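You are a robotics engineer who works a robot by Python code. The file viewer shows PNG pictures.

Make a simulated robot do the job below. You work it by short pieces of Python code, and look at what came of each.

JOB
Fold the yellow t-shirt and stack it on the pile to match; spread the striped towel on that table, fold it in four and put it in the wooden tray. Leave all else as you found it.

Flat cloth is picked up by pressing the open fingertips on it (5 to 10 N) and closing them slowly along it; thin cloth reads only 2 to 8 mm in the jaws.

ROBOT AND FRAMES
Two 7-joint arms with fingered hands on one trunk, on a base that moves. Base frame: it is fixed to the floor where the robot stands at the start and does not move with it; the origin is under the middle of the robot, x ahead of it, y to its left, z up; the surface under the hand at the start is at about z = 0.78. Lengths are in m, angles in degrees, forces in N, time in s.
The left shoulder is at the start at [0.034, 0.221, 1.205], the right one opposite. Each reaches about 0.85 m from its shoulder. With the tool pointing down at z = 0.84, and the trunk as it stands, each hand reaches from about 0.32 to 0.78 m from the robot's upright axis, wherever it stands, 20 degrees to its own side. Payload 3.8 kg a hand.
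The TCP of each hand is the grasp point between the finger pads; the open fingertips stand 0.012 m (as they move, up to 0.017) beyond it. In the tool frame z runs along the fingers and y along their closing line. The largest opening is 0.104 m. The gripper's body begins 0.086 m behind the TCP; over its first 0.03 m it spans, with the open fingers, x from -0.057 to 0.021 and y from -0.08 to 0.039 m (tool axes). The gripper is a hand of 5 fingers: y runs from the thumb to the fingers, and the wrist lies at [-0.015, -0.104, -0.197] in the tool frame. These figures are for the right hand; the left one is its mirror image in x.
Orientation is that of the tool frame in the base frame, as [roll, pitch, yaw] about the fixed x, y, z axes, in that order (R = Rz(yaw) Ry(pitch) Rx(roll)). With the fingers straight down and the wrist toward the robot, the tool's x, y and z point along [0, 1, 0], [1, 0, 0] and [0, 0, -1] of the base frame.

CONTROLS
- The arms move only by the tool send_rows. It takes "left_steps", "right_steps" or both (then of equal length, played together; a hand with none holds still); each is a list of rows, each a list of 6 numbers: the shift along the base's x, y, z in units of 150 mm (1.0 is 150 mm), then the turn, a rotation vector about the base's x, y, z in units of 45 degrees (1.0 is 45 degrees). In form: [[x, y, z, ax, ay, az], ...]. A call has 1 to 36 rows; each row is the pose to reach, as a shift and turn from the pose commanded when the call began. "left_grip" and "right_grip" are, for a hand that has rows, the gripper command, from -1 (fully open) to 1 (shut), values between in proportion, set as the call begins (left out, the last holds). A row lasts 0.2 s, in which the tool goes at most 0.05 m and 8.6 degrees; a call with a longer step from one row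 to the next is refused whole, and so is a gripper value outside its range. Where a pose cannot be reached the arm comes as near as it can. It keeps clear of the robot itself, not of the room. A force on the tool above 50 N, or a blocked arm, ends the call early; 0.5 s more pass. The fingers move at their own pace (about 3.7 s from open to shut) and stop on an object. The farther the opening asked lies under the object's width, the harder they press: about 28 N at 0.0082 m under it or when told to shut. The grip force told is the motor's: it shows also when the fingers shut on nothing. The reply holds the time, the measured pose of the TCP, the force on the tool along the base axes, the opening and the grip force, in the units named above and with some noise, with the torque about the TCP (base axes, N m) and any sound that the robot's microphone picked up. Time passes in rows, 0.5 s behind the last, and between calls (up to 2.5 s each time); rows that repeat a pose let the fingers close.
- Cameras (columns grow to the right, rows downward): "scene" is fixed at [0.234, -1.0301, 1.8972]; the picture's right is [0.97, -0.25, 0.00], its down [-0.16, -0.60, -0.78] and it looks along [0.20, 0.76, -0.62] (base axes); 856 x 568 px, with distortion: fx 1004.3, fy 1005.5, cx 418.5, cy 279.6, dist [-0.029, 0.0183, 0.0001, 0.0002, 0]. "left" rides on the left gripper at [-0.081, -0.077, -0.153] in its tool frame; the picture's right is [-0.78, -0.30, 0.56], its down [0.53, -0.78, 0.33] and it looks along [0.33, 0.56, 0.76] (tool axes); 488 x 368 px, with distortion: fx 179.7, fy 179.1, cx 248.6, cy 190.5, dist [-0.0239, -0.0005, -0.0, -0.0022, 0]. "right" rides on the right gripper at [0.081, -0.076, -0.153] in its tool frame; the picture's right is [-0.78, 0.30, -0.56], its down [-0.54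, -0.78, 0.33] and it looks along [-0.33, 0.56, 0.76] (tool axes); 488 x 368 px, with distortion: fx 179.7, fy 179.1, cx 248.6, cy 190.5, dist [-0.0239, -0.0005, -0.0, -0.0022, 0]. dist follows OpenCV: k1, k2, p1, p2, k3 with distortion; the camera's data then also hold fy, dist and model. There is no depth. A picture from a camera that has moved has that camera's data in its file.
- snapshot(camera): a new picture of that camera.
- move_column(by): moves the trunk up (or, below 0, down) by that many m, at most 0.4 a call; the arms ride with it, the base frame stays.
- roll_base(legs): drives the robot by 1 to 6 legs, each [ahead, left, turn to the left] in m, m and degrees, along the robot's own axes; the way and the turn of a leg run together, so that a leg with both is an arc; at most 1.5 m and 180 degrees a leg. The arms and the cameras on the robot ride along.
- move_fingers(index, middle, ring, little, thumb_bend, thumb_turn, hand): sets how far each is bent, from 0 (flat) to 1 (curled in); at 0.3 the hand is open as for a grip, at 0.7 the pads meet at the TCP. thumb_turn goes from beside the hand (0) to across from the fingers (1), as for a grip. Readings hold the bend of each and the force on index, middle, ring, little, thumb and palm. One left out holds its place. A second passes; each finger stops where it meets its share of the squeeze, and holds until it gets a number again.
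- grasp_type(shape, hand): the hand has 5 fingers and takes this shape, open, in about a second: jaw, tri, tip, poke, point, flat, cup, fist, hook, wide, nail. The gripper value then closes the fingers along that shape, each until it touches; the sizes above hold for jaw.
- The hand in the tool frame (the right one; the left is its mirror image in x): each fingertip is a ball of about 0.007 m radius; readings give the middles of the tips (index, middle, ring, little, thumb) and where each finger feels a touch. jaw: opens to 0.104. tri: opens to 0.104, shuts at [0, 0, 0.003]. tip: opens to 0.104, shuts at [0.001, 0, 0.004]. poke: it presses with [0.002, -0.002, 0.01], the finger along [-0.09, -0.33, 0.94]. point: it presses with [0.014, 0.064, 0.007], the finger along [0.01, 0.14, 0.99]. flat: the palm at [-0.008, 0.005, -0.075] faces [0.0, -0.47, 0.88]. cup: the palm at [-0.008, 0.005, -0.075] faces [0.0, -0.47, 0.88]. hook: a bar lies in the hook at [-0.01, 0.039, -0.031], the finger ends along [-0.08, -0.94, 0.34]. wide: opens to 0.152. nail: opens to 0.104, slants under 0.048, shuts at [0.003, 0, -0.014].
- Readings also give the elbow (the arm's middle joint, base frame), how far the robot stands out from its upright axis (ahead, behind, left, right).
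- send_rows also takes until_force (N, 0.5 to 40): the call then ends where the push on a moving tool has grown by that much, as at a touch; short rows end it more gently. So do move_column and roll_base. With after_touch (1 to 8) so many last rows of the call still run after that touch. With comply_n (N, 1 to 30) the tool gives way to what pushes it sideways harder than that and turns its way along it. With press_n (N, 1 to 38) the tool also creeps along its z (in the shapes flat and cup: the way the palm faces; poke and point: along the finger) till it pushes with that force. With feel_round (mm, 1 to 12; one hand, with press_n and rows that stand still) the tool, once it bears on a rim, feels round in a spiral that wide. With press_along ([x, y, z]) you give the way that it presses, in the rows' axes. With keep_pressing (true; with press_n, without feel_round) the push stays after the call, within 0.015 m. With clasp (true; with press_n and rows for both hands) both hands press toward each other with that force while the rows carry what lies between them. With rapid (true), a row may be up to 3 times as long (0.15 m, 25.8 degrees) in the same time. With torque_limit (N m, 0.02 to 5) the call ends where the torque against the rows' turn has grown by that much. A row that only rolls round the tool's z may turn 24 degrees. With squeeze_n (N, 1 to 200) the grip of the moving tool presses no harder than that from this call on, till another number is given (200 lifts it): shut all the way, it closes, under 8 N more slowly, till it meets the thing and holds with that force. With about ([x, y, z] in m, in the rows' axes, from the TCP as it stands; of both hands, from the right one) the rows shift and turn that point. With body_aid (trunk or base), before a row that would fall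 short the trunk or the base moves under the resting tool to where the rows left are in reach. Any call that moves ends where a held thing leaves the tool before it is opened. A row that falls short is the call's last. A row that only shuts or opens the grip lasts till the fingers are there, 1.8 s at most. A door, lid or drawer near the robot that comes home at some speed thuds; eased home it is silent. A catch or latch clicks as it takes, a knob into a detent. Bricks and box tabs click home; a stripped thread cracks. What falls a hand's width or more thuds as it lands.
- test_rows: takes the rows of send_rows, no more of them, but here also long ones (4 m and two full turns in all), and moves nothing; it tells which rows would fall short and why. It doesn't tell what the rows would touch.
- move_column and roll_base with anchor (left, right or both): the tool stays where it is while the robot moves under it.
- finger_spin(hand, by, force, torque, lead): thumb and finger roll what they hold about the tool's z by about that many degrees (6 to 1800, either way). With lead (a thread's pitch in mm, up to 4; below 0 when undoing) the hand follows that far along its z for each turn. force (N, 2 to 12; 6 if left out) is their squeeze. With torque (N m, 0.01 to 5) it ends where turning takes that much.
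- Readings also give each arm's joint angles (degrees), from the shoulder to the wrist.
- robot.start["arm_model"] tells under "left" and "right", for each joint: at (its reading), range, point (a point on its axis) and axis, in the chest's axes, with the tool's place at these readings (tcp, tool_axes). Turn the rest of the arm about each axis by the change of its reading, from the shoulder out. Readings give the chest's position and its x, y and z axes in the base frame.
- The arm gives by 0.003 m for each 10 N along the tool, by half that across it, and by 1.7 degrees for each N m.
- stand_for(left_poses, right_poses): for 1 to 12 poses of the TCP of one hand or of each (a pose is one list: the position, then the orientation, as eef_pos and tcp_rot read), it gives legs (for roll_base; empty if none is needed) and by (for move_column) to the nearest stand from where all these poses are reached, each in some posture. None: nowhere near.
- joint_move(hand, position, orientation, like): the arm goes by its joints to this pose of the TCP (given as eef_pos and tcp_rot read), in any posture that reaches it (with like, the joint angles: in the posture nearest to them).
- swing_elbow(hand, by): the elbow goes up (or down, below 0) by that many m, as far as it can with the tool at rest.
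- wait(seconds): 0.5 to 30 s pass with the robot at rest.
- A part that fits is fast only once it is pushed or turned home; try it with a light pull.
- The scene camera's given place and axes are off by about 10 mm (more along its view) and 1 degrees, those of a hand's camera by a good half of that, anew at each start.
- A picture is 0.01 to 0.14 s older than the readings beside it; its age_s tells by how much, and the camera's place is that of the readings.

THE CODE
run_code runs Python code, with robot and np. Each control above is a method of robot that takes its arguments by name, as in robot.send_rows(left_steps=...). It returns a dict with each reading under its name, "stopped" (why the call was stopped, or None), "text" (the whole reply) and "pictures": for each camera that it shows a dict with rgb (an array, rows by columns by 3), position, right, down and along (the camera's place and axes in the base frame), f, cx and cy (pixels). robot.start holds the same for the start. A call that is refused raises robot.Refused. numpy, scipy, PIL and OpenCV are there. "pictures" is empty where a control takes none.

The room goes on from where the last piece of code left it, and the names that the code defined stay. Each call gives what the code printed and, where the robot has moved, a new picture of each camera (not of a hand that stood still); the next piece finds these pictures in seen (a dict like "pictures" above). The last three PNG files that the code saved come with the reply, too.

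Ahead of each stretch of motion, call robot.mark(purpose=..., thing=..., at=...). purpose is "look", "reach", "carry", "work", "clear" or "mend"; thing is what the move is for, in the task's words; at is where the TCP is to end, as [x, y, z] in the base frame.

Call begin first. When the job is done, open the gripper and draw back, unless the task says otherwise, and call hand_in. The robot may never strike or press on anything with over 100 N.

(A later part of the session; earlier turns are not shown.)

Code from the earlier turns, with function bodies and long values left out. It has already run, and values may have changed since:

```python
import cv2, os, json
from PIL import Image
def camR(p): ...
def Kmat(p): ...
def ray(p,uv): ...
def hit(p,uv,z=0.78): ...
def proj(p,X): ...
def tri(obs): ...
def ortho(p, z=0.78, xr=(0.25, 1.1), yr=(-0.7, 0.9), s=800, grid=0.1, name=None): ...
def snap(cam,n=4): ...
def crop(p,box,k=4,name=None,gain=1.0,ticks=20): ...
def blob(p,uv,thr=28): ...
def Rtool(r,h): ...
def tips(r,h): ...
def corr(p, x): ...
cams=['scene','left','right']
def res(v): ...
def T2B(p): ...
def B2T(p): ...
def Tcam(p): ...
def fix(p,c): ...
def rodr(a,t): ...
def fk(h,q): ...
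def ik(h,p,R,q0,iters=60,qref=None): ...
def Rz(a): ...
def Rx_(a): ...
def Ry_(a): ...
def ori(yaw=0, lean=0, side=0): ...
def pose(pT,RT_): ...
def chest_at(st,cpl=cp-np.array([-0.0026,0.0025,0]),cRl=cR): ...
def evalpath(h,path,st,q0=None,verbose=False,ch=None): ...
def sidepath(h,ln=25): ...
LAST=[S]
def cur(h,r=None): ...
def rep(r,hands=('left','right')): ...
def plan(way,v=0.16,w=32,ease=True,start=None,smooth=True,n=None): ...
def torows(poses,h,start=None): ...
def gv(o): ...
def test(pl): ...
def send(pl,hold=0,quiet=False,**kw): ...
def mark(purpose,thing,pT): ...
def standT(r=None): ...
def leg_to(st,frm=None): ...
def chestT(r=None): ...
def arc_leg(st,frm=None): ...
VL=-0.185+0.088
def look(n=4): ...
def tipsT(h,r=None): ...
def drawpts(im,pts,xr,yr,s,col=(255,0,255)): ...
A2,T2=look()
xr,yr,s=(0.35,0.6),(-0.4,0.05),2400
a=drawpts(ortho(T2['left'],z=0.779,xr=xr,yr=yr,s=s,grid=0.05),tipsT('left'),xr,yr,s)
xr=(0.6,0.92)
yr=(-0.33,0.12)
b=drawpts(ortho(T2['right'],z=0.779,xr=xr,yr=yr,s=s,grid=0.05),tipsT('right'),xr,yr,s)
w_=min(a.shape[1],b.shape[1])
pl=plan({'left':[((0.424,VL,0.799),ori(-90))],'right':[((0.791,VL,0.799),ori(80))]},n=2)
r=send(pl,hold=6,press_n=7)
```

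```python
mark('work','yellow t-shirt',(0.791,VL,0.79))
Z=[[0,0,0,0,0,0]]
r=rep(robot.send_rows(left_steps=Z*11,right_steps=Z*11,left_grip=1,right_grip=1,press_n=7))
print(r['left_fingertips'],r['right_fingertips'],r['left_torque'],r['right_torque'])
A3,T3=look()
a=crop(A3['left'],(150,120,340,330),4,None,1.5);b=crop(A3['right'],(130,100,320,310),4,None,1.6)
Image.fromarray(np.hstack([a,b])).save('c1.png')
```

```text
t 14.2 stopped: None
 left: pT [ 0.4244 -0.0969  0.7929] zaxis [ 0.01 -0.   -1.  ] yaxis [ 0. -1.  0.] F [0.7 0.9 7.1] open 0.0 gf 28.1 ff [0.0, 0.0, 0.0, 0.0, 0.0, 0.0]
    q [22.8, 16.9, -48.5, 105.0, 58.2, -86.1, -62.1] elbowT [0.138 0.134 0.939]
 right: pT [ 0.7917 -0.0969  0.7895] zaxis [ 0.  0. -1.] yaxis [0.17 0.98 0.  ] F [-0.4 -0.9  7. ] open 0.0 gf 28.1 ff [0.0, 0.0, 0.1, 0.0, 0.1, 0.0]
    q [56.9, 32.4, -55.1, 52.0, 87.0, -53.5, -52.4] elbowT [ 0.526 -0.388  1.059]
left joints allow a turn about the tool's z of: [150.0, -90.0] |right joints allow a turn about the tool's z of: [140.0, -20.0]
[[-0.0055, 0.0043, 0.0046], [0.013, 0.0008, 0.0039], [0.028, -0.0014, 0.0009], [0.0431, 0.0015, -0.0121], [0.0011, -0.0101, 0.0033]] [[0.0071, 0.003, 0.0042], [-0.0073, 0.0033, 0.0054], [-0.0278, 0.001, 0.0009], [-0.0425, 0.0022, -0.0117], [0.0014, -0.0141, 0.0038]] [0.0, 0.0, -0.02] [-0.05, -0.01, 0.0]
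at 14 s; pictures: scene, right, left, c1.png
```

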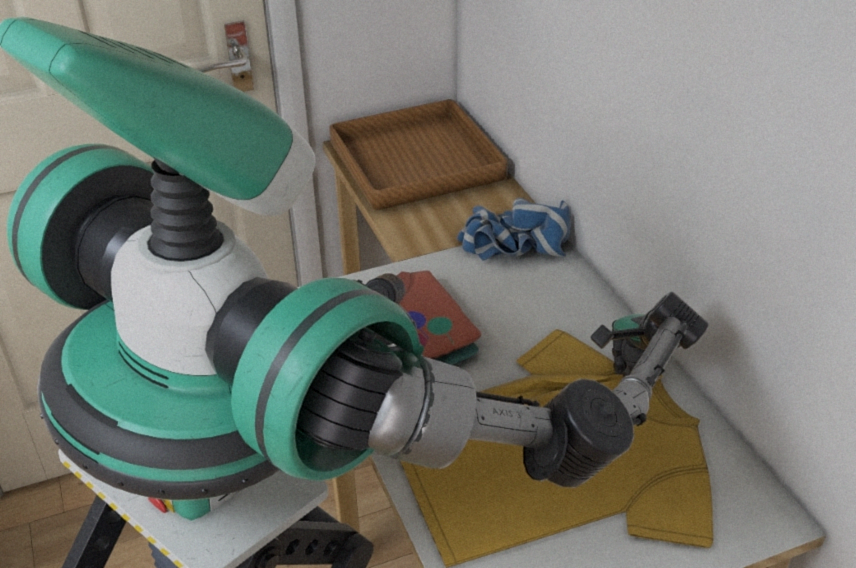

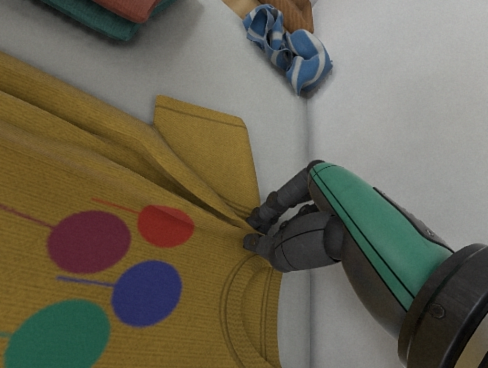

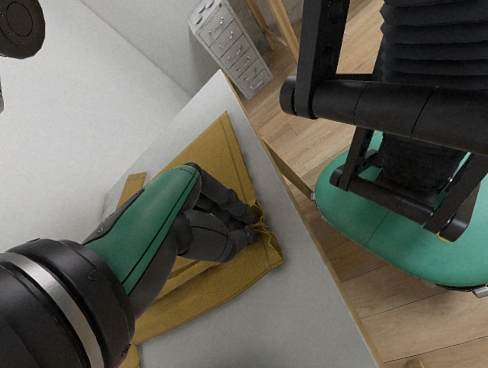

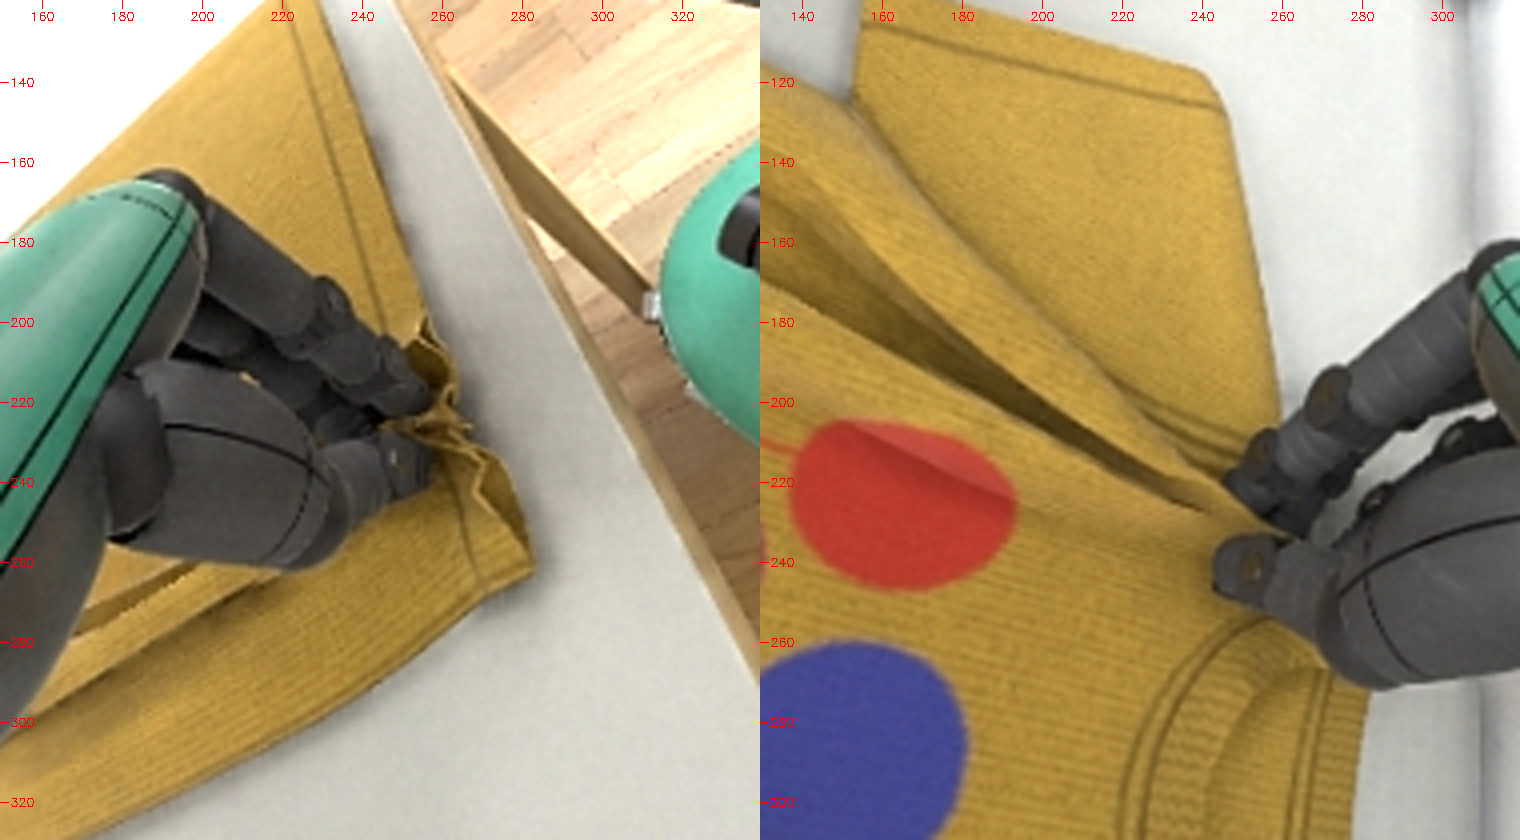

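```python
UL,UR=0.422,0.793
way={'left':[((UL,VL-0.025,0.84),ori(-90)),((UL,VL-0.08,0.91),ori(-90)),((UL,VL-0.135,0.955),ori(-90))],
     'right':[((UR,VL-0.025,0.837),ori(82)),((UR,VL-0.08,0.907),ori(84)),((UR,VL-0.135,0.952),ori(85))]}
pl=plan(way,v=0.10);test(pl)
mark('work','yellow t-shirt',way['right'][-1][0])
r=send(pl)
A4,T4=look()
a=crop(A4['left'],(0,0,488,368),2,None,1.4,0);b=crop(A4['right'],(0,0,488,368),2,None,1.5,0)
Image.fromarray(np.hstack([a,b])).save('c1.png')
crop(A4['scene'],(380,230,856,568),3,'c2.png',1.4)
```

```text
every row is in reach
left fingertips at the last pose, as now bent (base frame): [[0.443, -0.182, 0.947], [0.461, -0.175, 0.948], [0.476, -0.171, 0.951], [0.491, -0.172, 0.964], [0.448, -0.166, 0.949]]
right fingertips at the last pose, as now bent (base frame): [[0.809, -0.126, 0.944], [0.823, -0.125, 0.943], [0.844, -0.126, 0.947], [0.858, -0.125, 0.96], [0.815, -0.142, 0.944]]
t 17.3 stopped: None
 left: pT [ 0.4215 -0.2324  0.952 ] zaxis [-0.01  0.   -1.  ] yaxis [-0. -1.  0.] F [ 0.9 -0.  -0.4] open 0.0 gf 27.6 ff [0.0, 0.0, 0.1, 0.1, 0.1, 0.0]
    q [46.2, 1.3, -63.6, 110.8, 64.3, -89.7, -27.4] elbowT [0.263 0.104 0.995]
 right: pT [ 0.7923 -0.2325  0.9476] zaxis [-0. -0. -1.] yaxis [ 0.09  1.   -0.  ] F [-1.   0.1 -0.4] open 0.0 gf 27.9 ff [0.1, 0.0, 0.0, 0.0, 0.1, 0.1]
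    q [58.5, 57.5, -45.6, 74.5, 97.2, -72.9, -52.5] elbowT [ 0.515 -0.505  1.118]
left joints allow a turn about the tool's z of: [100.0, -70.0] |right joints allow a turn about the tool's z of: [210.0, -60.0]
at 18 s; pictures: scene, right, left, c1.png, c2.png
```

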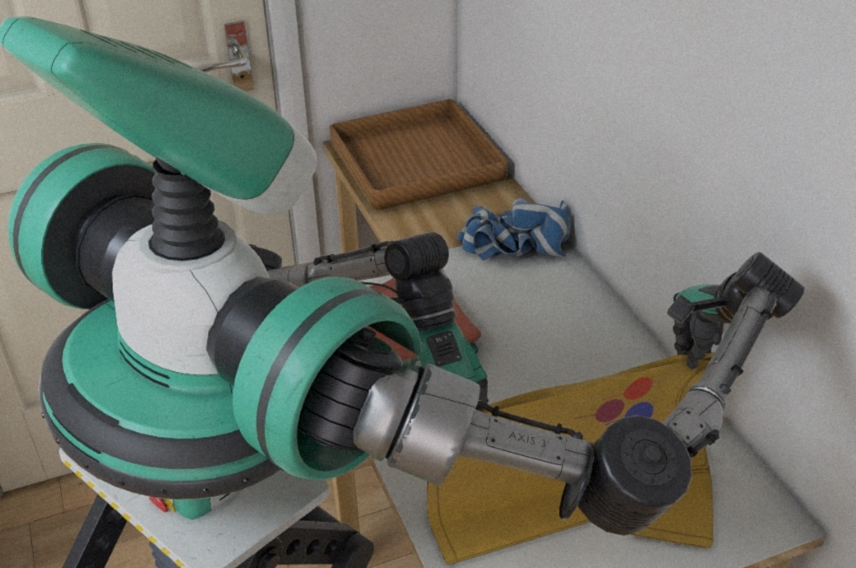

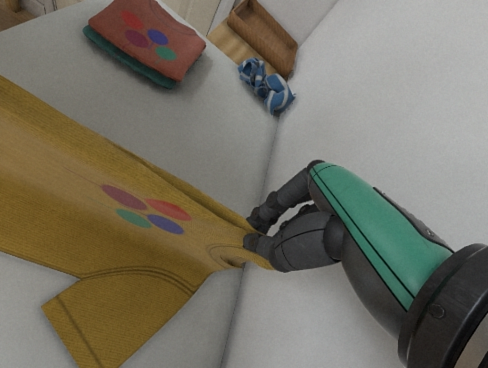

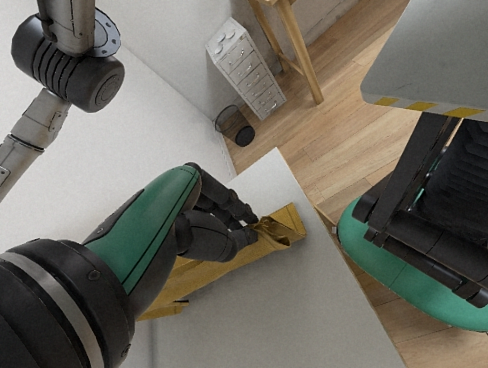

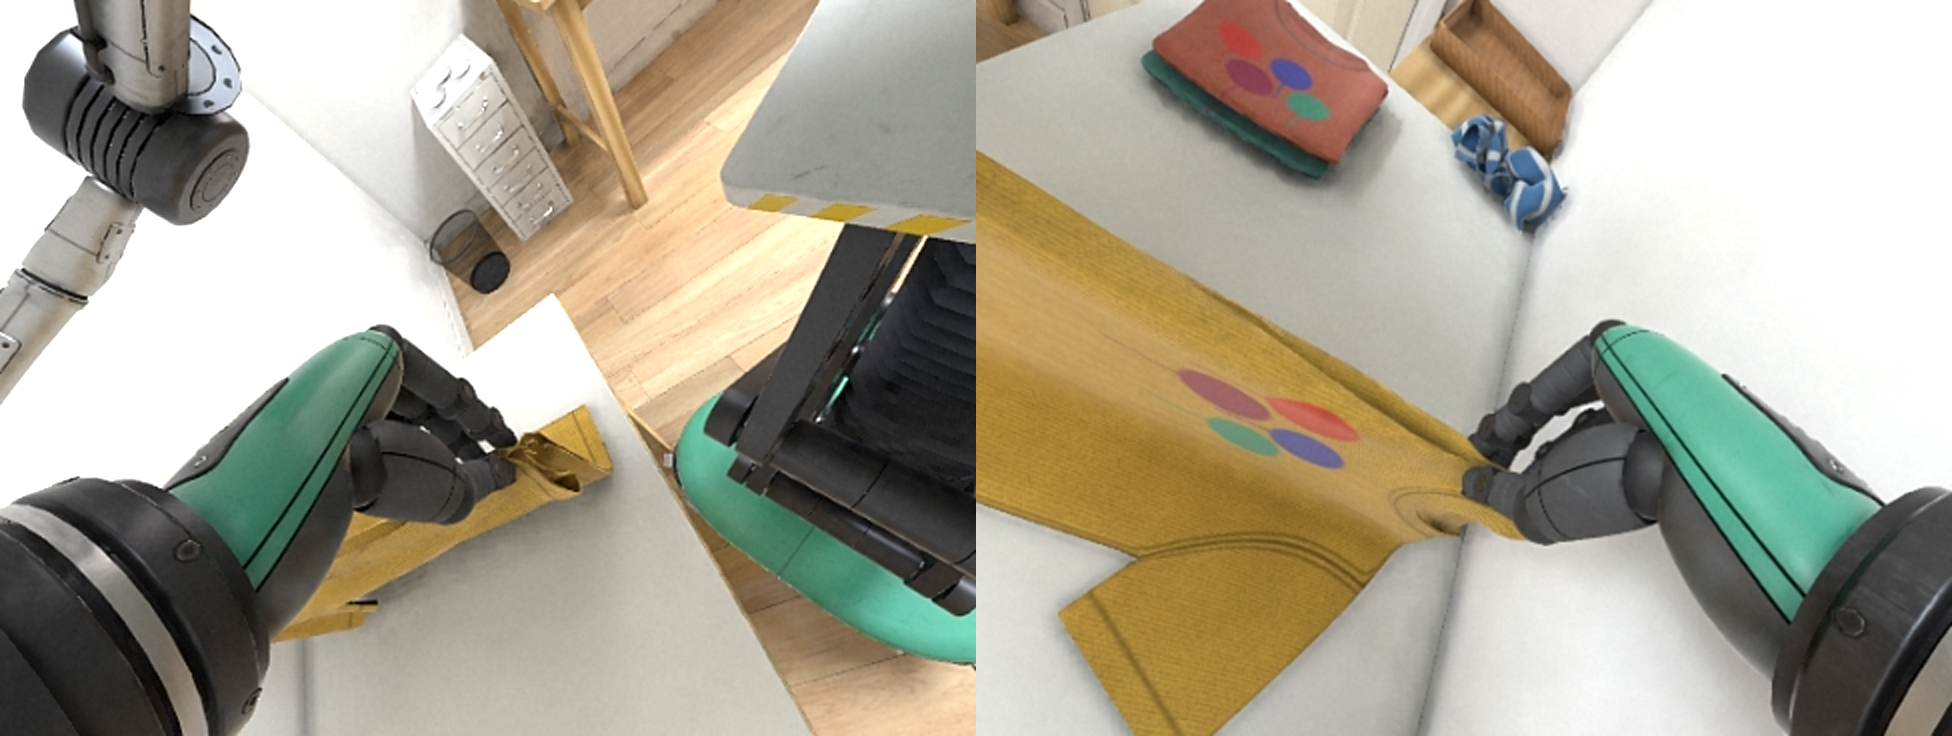

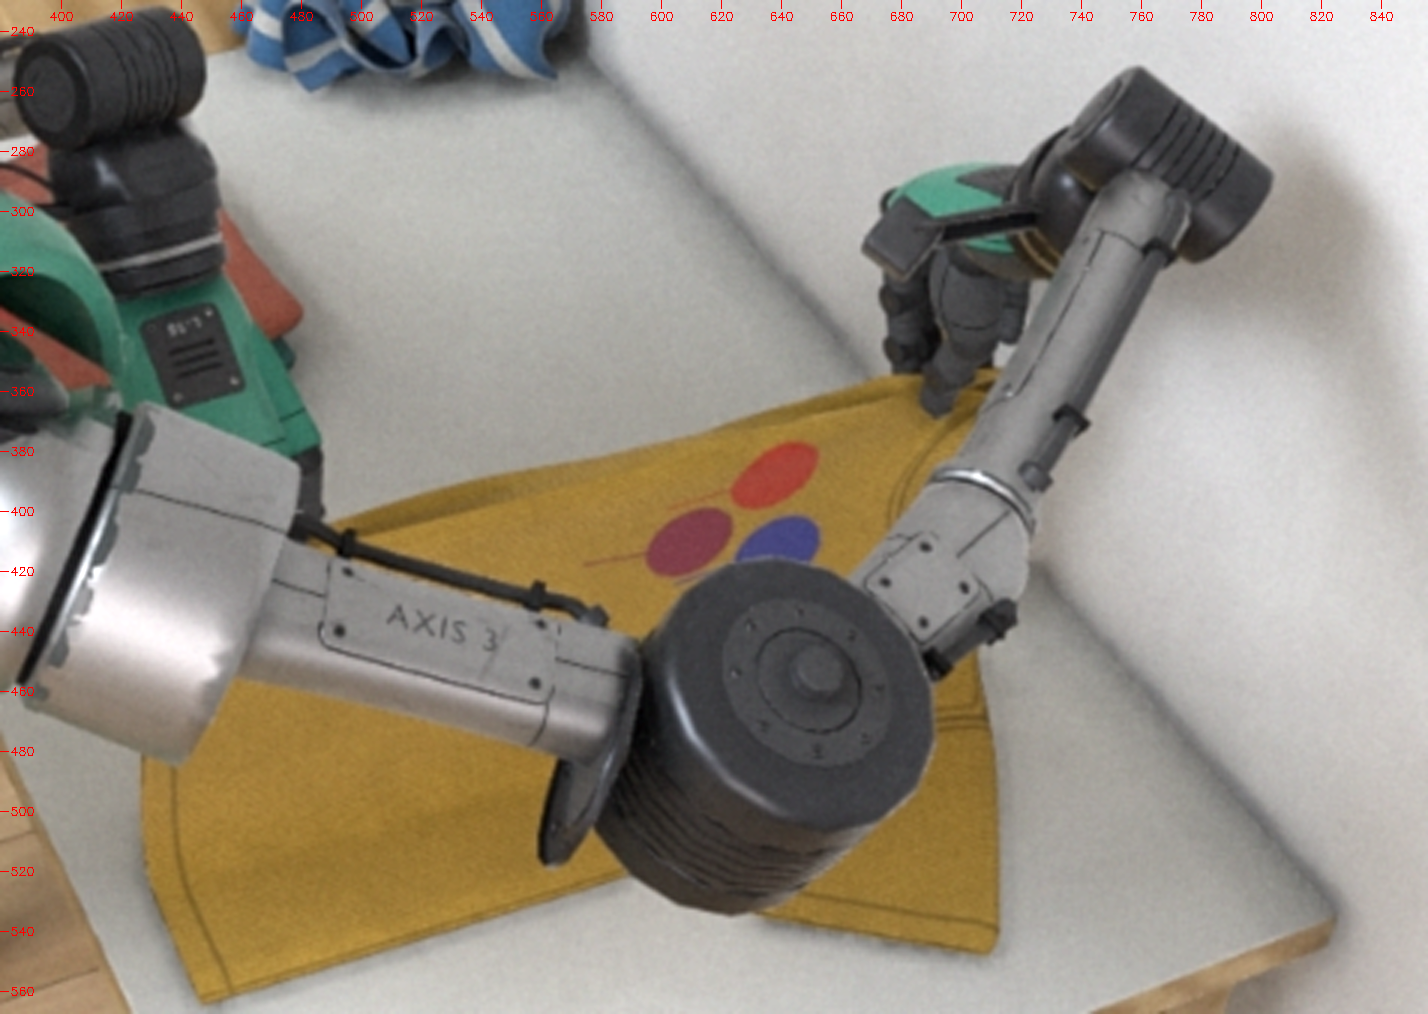

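```python
im=crop(A4['left'],(120,180,330,340),7,None,1.4)
p=T4['left']
def pl_line(im,p,pts,box,k,col):
    uv=(proj(p,pts)-np.array(box[:2])+.5)*k
    cv2.polylines(im,[uv.astype(np.int32)],False,col,1)
for z,col in [(0.78,(255,0,0)),(0.82,(0,255,0)),(0.88,(0,0,255))]:
    pl_line(im,p,[(u,-0.232,z) for u in np.linspace(0.4,0.85,10)],(120,180),7,col)
for u in (0.65,0.74): pl_line(im,p,[(u,-0.232,z) for z in np.linspace(0.78,0.94,5)],(120,180),7,(255,0,255))
Image.fromarray(im).save('c1.png');print(p['position'])
for uv in [(188,303),(180,312),(140,320)]:
    d=ray(p,uv)[0]
    print(uv,[ (p['position']+d*(u-p['position'][0])/d[0]).round(3) for u in (0.65,0.7,0.74)])
```

```text
[ 0.3363 -0.1553  1.1075]
(188, 303) [array([ 0.65 , -0.211,  0.846]), array([ 0.7  , -0.219,  0.805]), array([ 0.74 , -0.226,  0.771])]
(180, 312) [array([ 0.65 , -0.199,  0.865]), array([ 0.7  , -0.206,  0.827]), array([ 0.74 , -0.211,  0.796])]
(140, 320) [array([ 0.65 , -0.199,  0.935]), array([ 0.7  , -0.206,  0.908]), array([ 0.74 , -0.212,  0.886])]
at 18 s; pictures: c1.png
```

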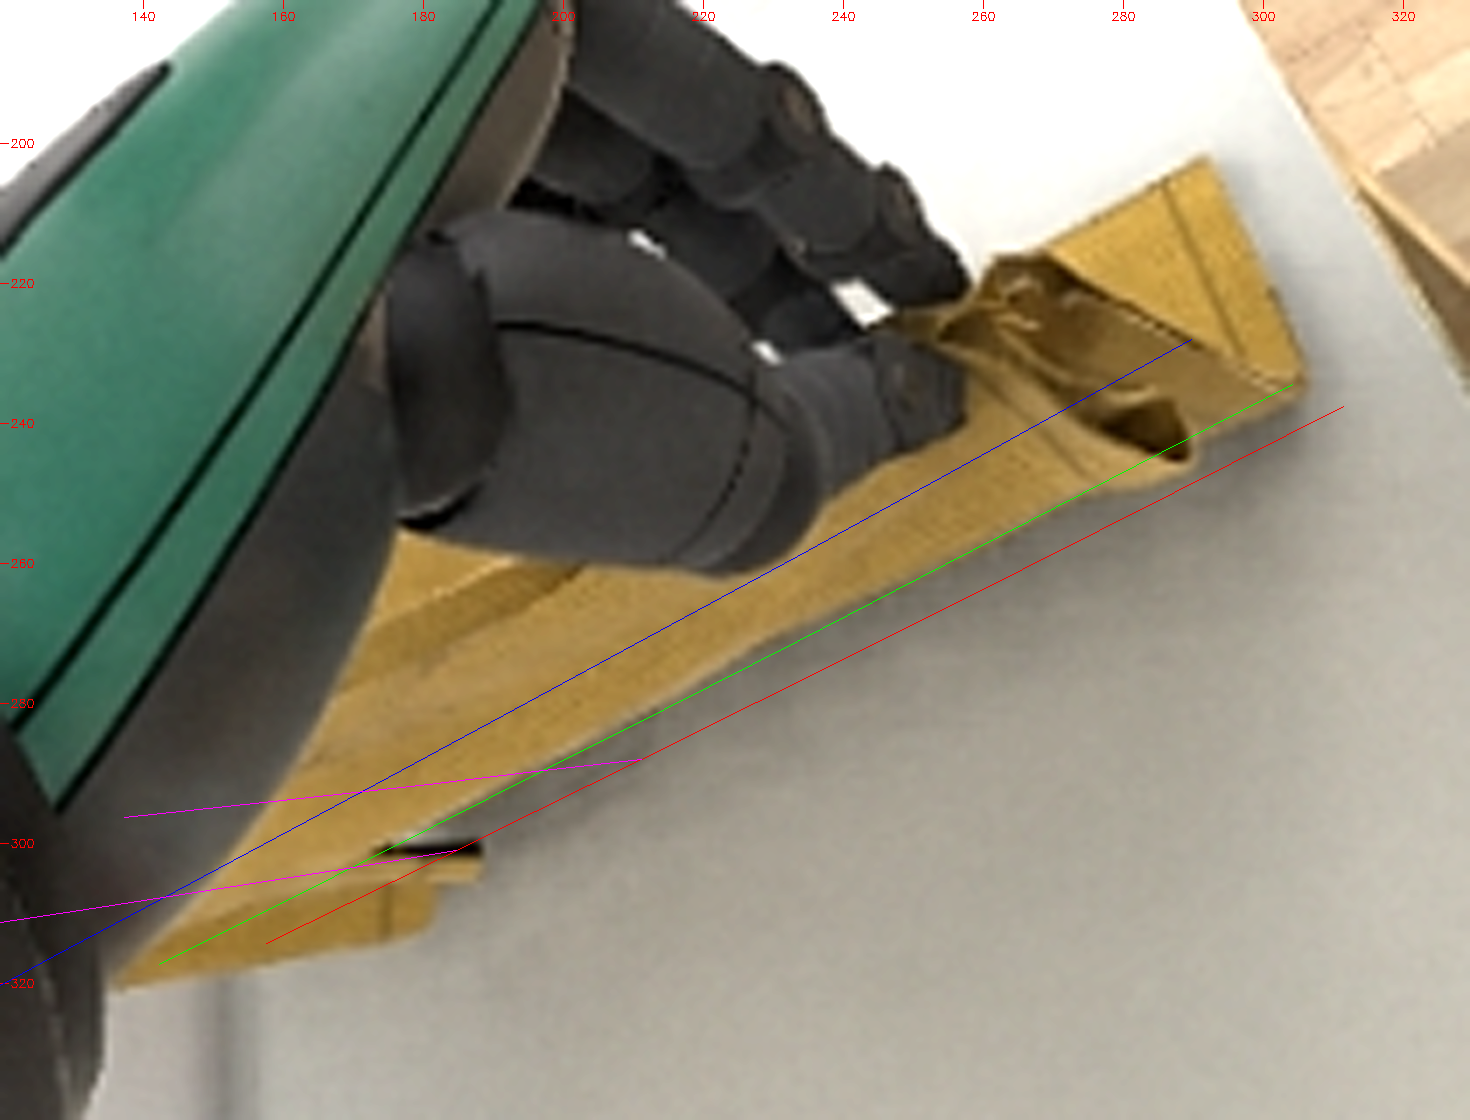

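```python
def both(vz,dzr=-0.003,UL=0.422,UR=0.793,yl=-90,yr=85):
    return {'left':[((UL,v_,z),ori(yl,a)) for v_,z,a,b in vz],'right':[((UR,v_,z+dzr),ori(yr,b)) for v_,z,a,b in vz]}
way=both([(-0.215,0.926,3,-3),(-0.172,0.892,9,-10),(-0.135,0.85,15,-18),(-0.10,0.818,19,-23),(-0.072,0.80,20,-25)])
pl=plan(way,v=0.08);test(pl)
mark('work','yellow t-shirt',way['right'][-1][0])
r=send(pl)
def show(A,gl=1.3,gr=1.5):
    a=crop(A['left'],(0,0,488,368),2,None,gl,0);b=crop(A['right'],(0,0,488,368),2,None,gr,0)
    Image.fromarray(np.hstack([a,b])).save('c1.png')
A5,T5=look();show(A5)
```

```text
right hand would fall short: row 15, 16 (row 15: the arm is stretched; short by 0.006 m and 0.0 degrees; the last pose is in reach with the trunk moved by -0.1 m; with body_aid the robot looks for a place from which the rows are in reach)
left fingertips at the last pose, as now bent (base frame): [[0.423, -0.024, 0.797], [0.441, -0.017, 0.797], [0.456, -0.012, 0.799], [0.47, -0.009, 0.812], [0.427, -0.008, 0.794]]
right fingertips at the last pose, as now bent (base frame): [[0.789, 0.032, 0.793], [0.803, 0.032, 0.792], [0.824, 0.033, 0.797], [0.838, 0.039, 0.808], [0.796, 0.017, 0.8]]
t 21.1 stopped: None
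 left: pT [ 0.4224 -0.0756  0.8021] zaxis [ 0.   -0.34 -0.94] yaxis [-0.   -0.94  0.34] F [ 1.  -0.5  0.2] open 0.0 gf 28.2 ff [0.1, 0.1, 0.0, 0.1, 0.0, 0.0]
    q [26.0, 27.6, -48.4, 99.0, 88.6, -75.2, -76.9] elbowT [0.123 0.185 0.961]
 right: pT [ 0.7921 -0.0818  0.803 ] zaxis [-0.03 -0.41 -0.91] yaxis [ 0.08  0.91 -0.41] F [-1.5 -0.   0.1] open 0.0 gf 28.2 ff [0.0, 0.1, 0.0, 0.0, 0.0, 0.1]
    q [75.7, 5.2, -63.7, 10.1, 73.7, -68.2, -57.2] elbowT [ 0.523 -0.237  1.122]
right hand out of reach, approached as far as the arm can: row 15 (row 15: the arm is stretched; short by 0.006 m and 0.0 degrees) |left joints allow a turn about the tool's z of: [130.0, -130.0] |right joints allow a turn about the tool's z of: [0.0, 0.0]
at 21 s; pictures: scene, right, left, c1.png
```

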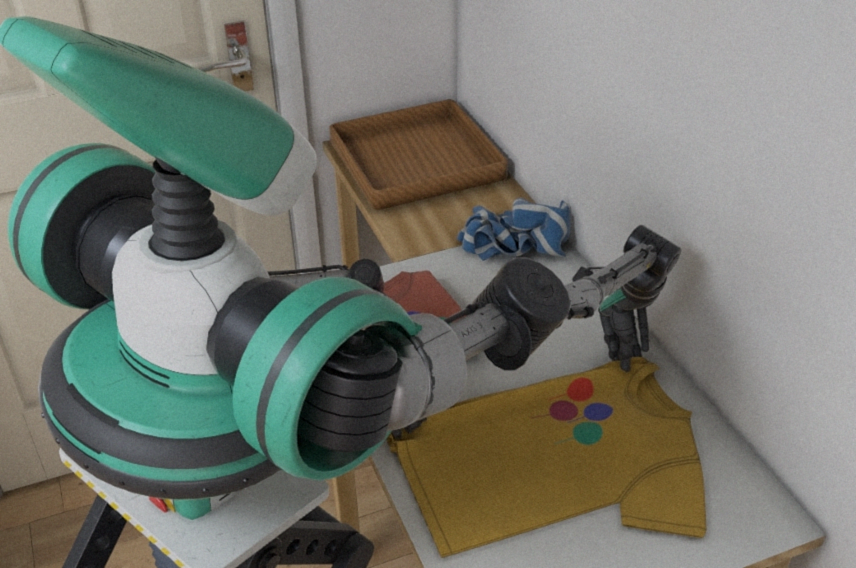

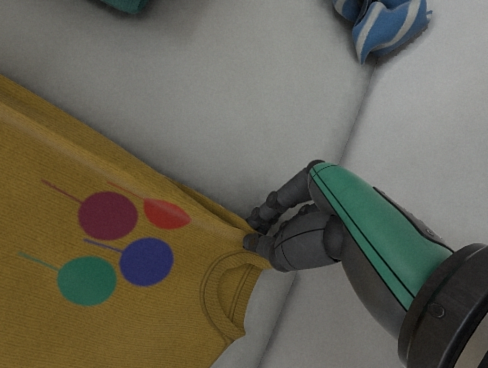

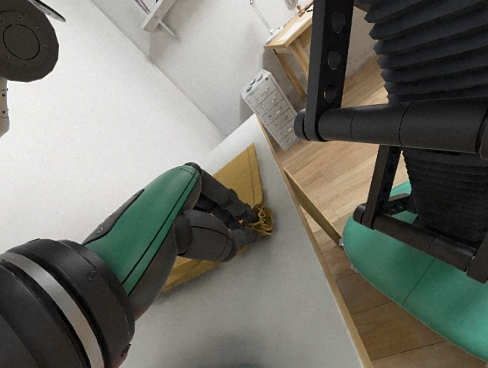

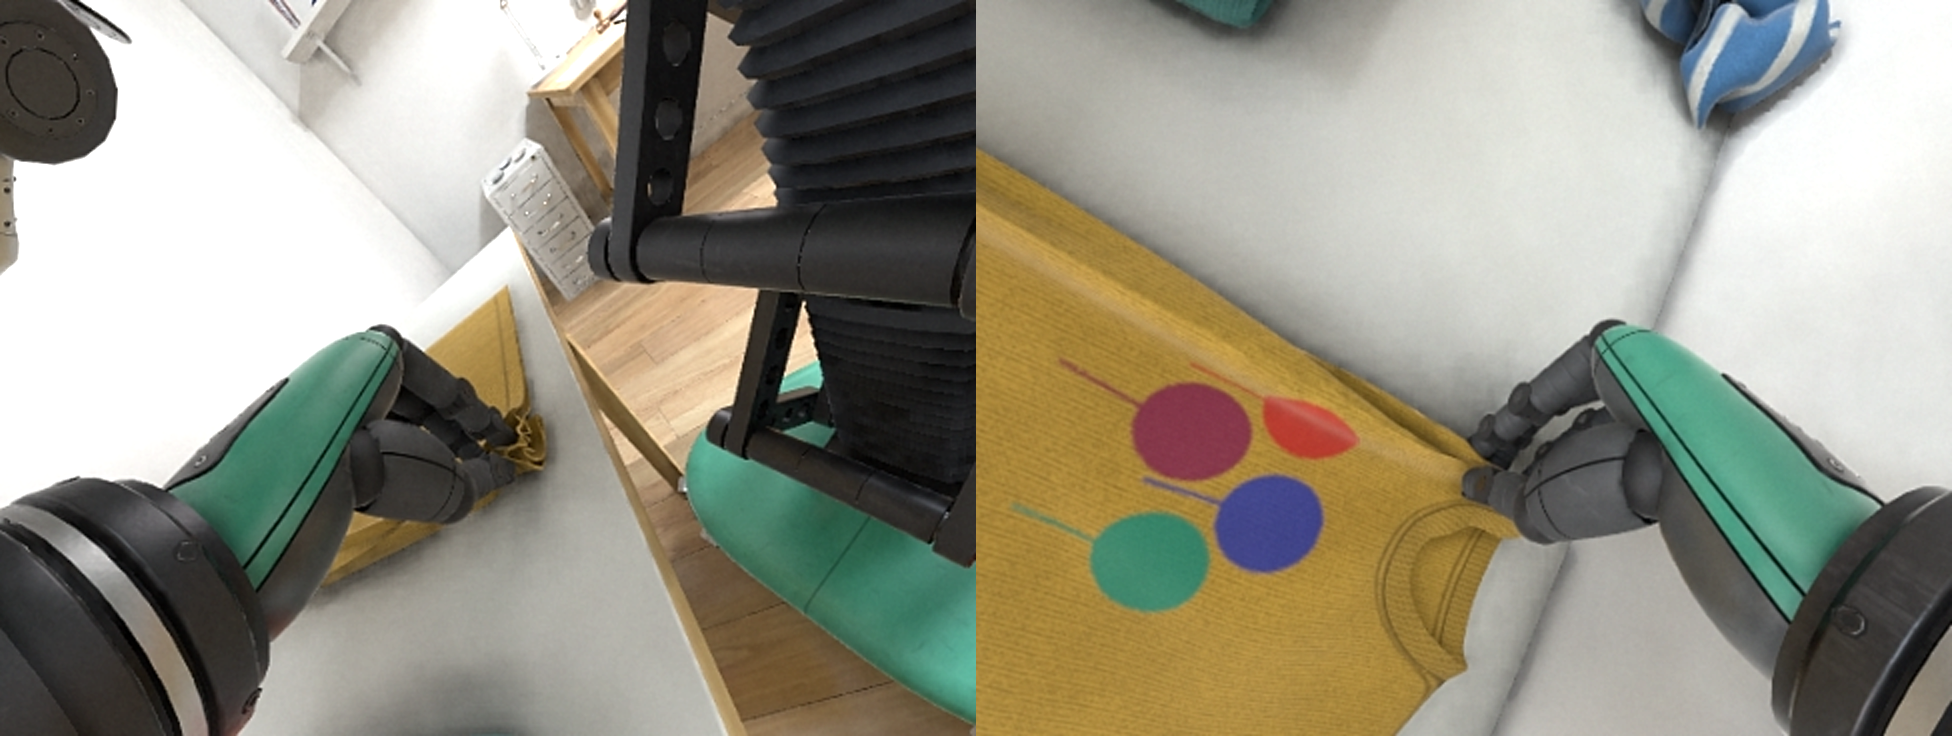

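```python
ortho(T5['scene'],z=0.78,xr=(0.3,0.95),yr=(-0.55,0.15),s=1600,grid=0.05,name='c2.png')
crop(A5['left'],(190,130,310,300),6,'c1.png',1.4)
```

```text
at 21 s; pictures: c2.png, c1.png
```

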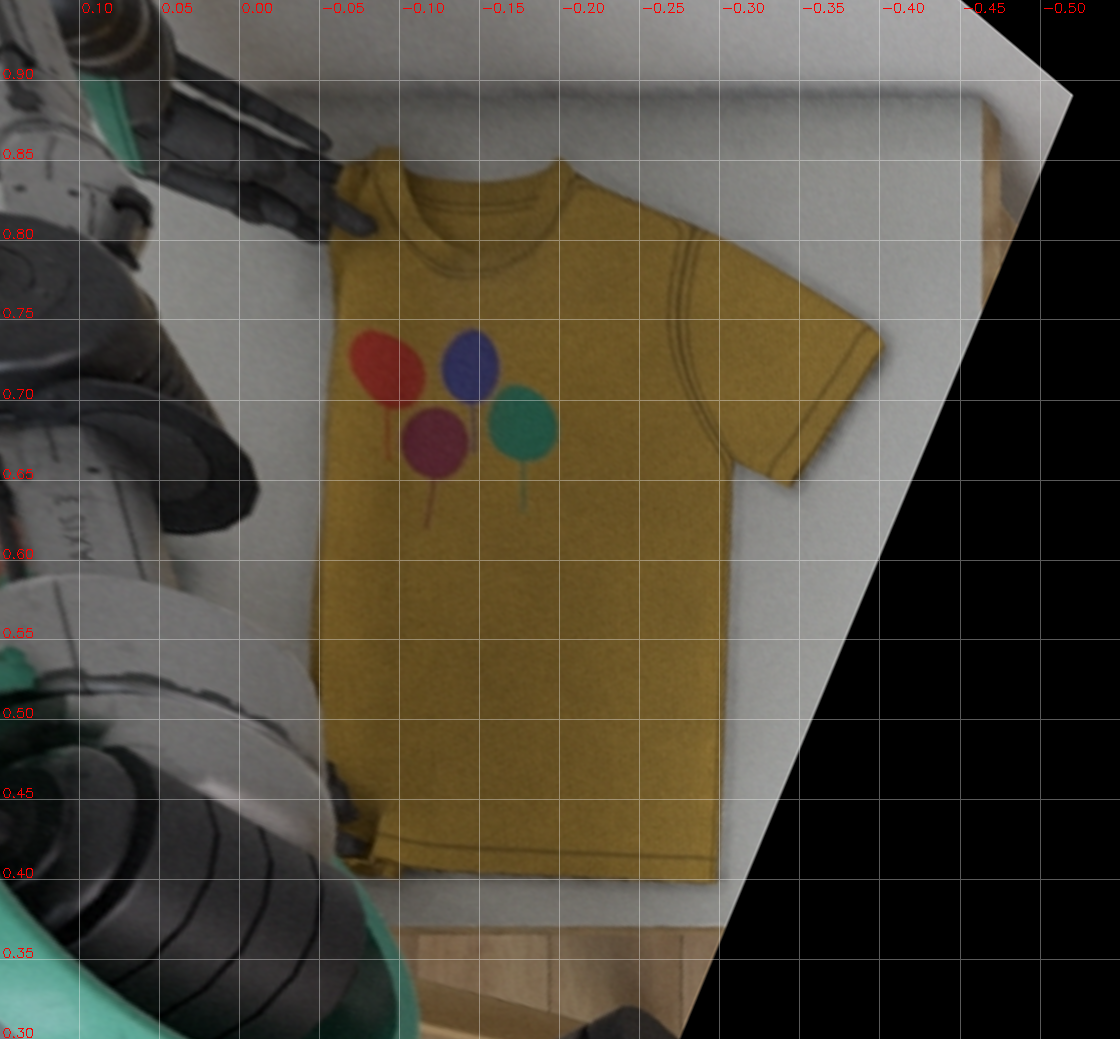

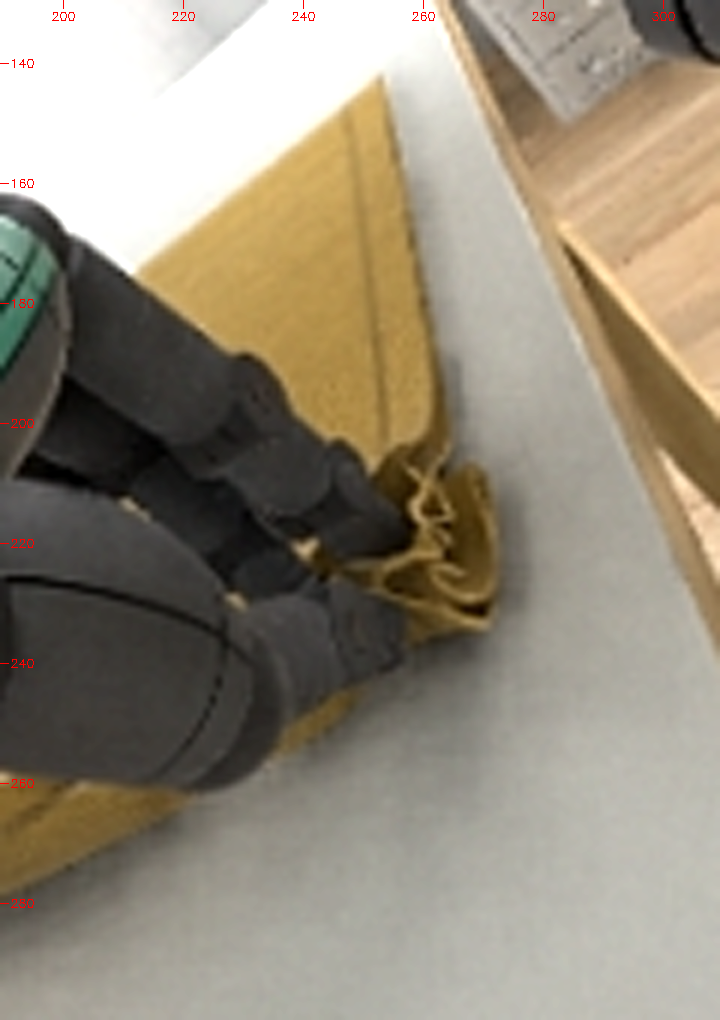

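```python
def ok(pl):
    r=robot.test_rows(**{h+'_steps':torows(pl[h],h) for h in pl})
    good=r['text'].startswith('every row is in reach')
    if not good: print('NOT OK:',r['text'])
    return good
def cat(*pls): return {h:sum([p[h] for p in pls],[]) for h in pls[0]}
def endof(pl): return {h:pl[h][-1] for h in pl}
p1=plan({'left':[((0.422,-0.063,0.806),ori(-90,17))],'right':[((0.791,-0.071,0.807),ori(84,-17))]},n=5,ease=False)
p2=plan({'left':[((0.422,-0.06,0.85),ori(-90,12)),((0.423,-0.14,0.868),ori(-91,5)),((0.423,-0.221,0.825),ori(-92))],
         'right':[((0.79,-0.07,0.85),ori(84,-12)),((0.79,-0.15,0.868),ori(85,-5)),((0.79,-0.234,0.822),ori(86))]},v=0.13,start=endof(p1))
pl=cat(p1,p2);print(len(pl['left']))
if ok(pl):
    mark('reach','yellow t-shirt',(0.79,-0.234,0.822))
    r=send(pl,left_grip=gv(0.045),right_grip=gv(0.045))
    A6,T6=look();show(A6)
    ortho(T6['scene'],z=0.783,xr=(0.3,0.95),yr=(-0.55,0.15),s=1600,grid=0.05,name='c2.png')
```

```text
16
t 25.0 stopped: None
 left: pT [ 0.4224 -0.222   0.8255] zaxis [-0.  0. -1.] yaxis [-0.03 -1.   -0.  ] F [-0.1  0.   0. ] open 0.0464 gf 0.1 ff [0.1, 0.0, 0.0, 0.1, 0.0, 0.0]
    q [37.0, 7.3, -69.6, 101.9, 58.8, -77.5, -42.5] elbowT [0.215 0.113 0.963]
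 right: pT [ 0.7903 -0.2341  0.8222] zaxis [-0. -0. -1.] yaxis [ 0.07  1.   -0.  ] F [0.  0.3 0.5] open 0.0458 gf 0.1 ff [0.0, 0.0, 0.0, 0.0, 0.1, 0.1]
    q [47.7, 49.9, -43.6, 64.0, 94.8, -64.6, -64.7] elbowT [ 0.505 -0.482  1.07 ]
left joints allow a turn about the tool's z of: [90.0, -100.0] |right joints allow a turn about the tool's z of: [200.0, -40.0]
at 25 s; pictures: scene, right, left, c1.png, c2.png
```

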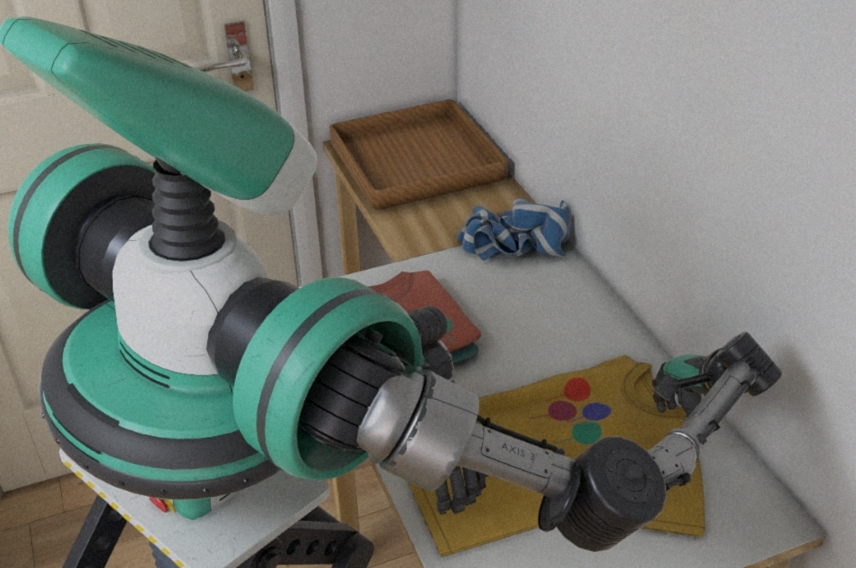

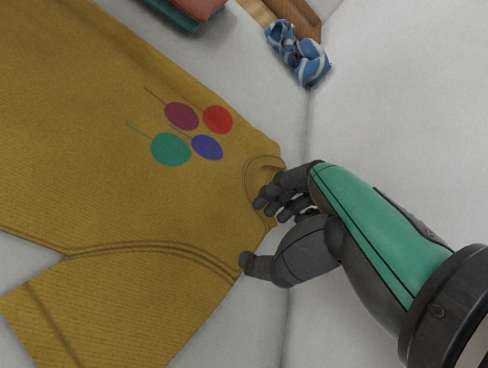

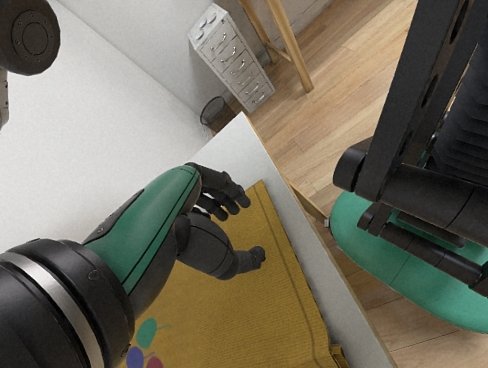

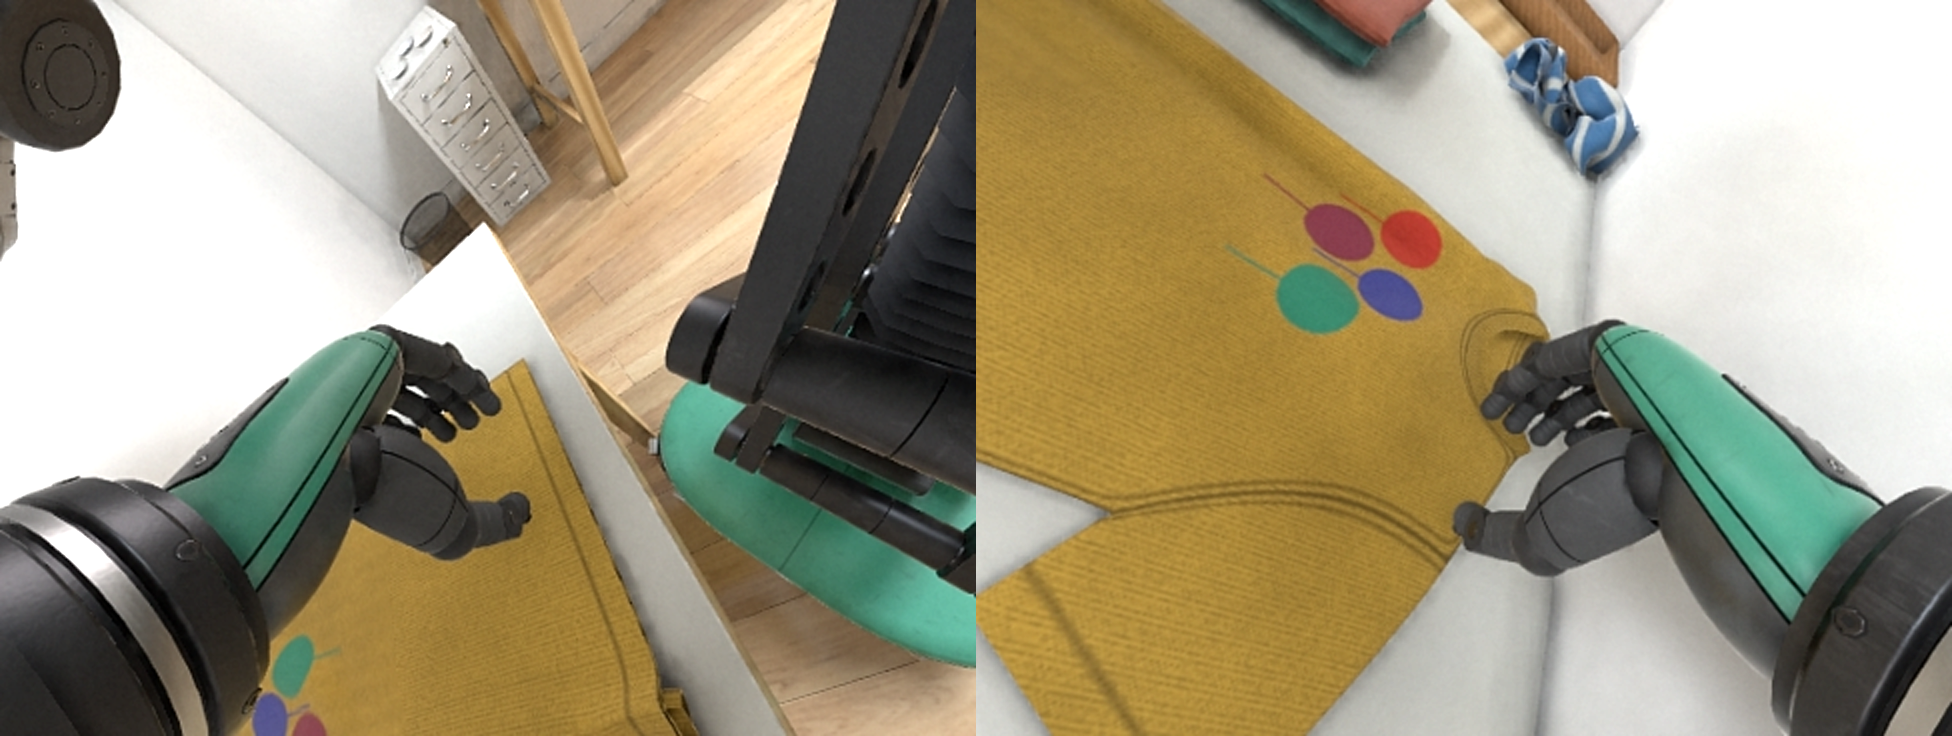

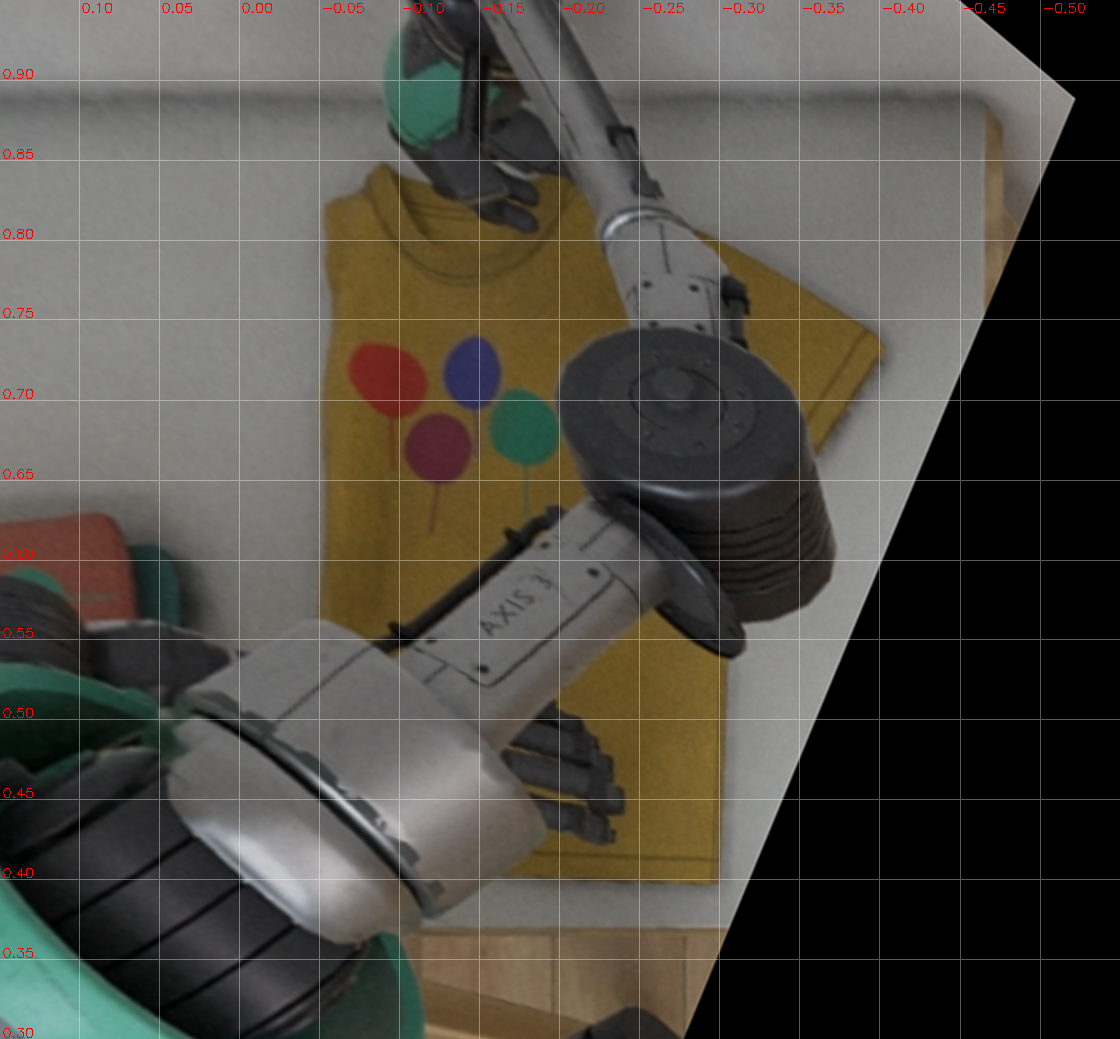

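```python
xr,yr,s=(0.35,0.92),(-0.45,0.05),1700
a=drawpts(ortho(T6['left'],z=0.782,xr=xr,yr=yr,s=s,grid=0.05),tipsT('left'),xr,yr,s)
b=drawpts(ortho(T6['right'],z=0.782,xr=xr,yr=yr,s=s,grid=0.05),tipsT('right'),xr,yr,s)
Image.fromarray(np.hstack([a,b])).save('c2.png')
crop(A6['left'],(270,270,380,368),8,'c1.png',1.5)
for nm,a_,b_ in [('red',(218,119),(577,388)),('blue',(207,147),(596,411)),('purple',(181,116),(562,410)),('green',(170,149),(586,432))]:
    print(nm,tri([(T6['right'],blob(A6['right'],a_)[:2]),(T6['scene'],blob(A6['scene'],b_)[:2])]))
```

```text
red (array([ 0.7068, -0.102 ,  0.7936]), array([0.0006, 0.0006]))
blue (array([ 0.7126, -0.1504,  0.7893]), array([0.0004, 0.0004]))
purple (array([ 0.6678, -0.1265,  0.7861]), array([0.0003, 0.0003]))
green (array([ 0.6793, -0.1818,  0.7885]), array([0.0007, 0.0007]))
at 25 s; pictures: c2.png, c1.png
```

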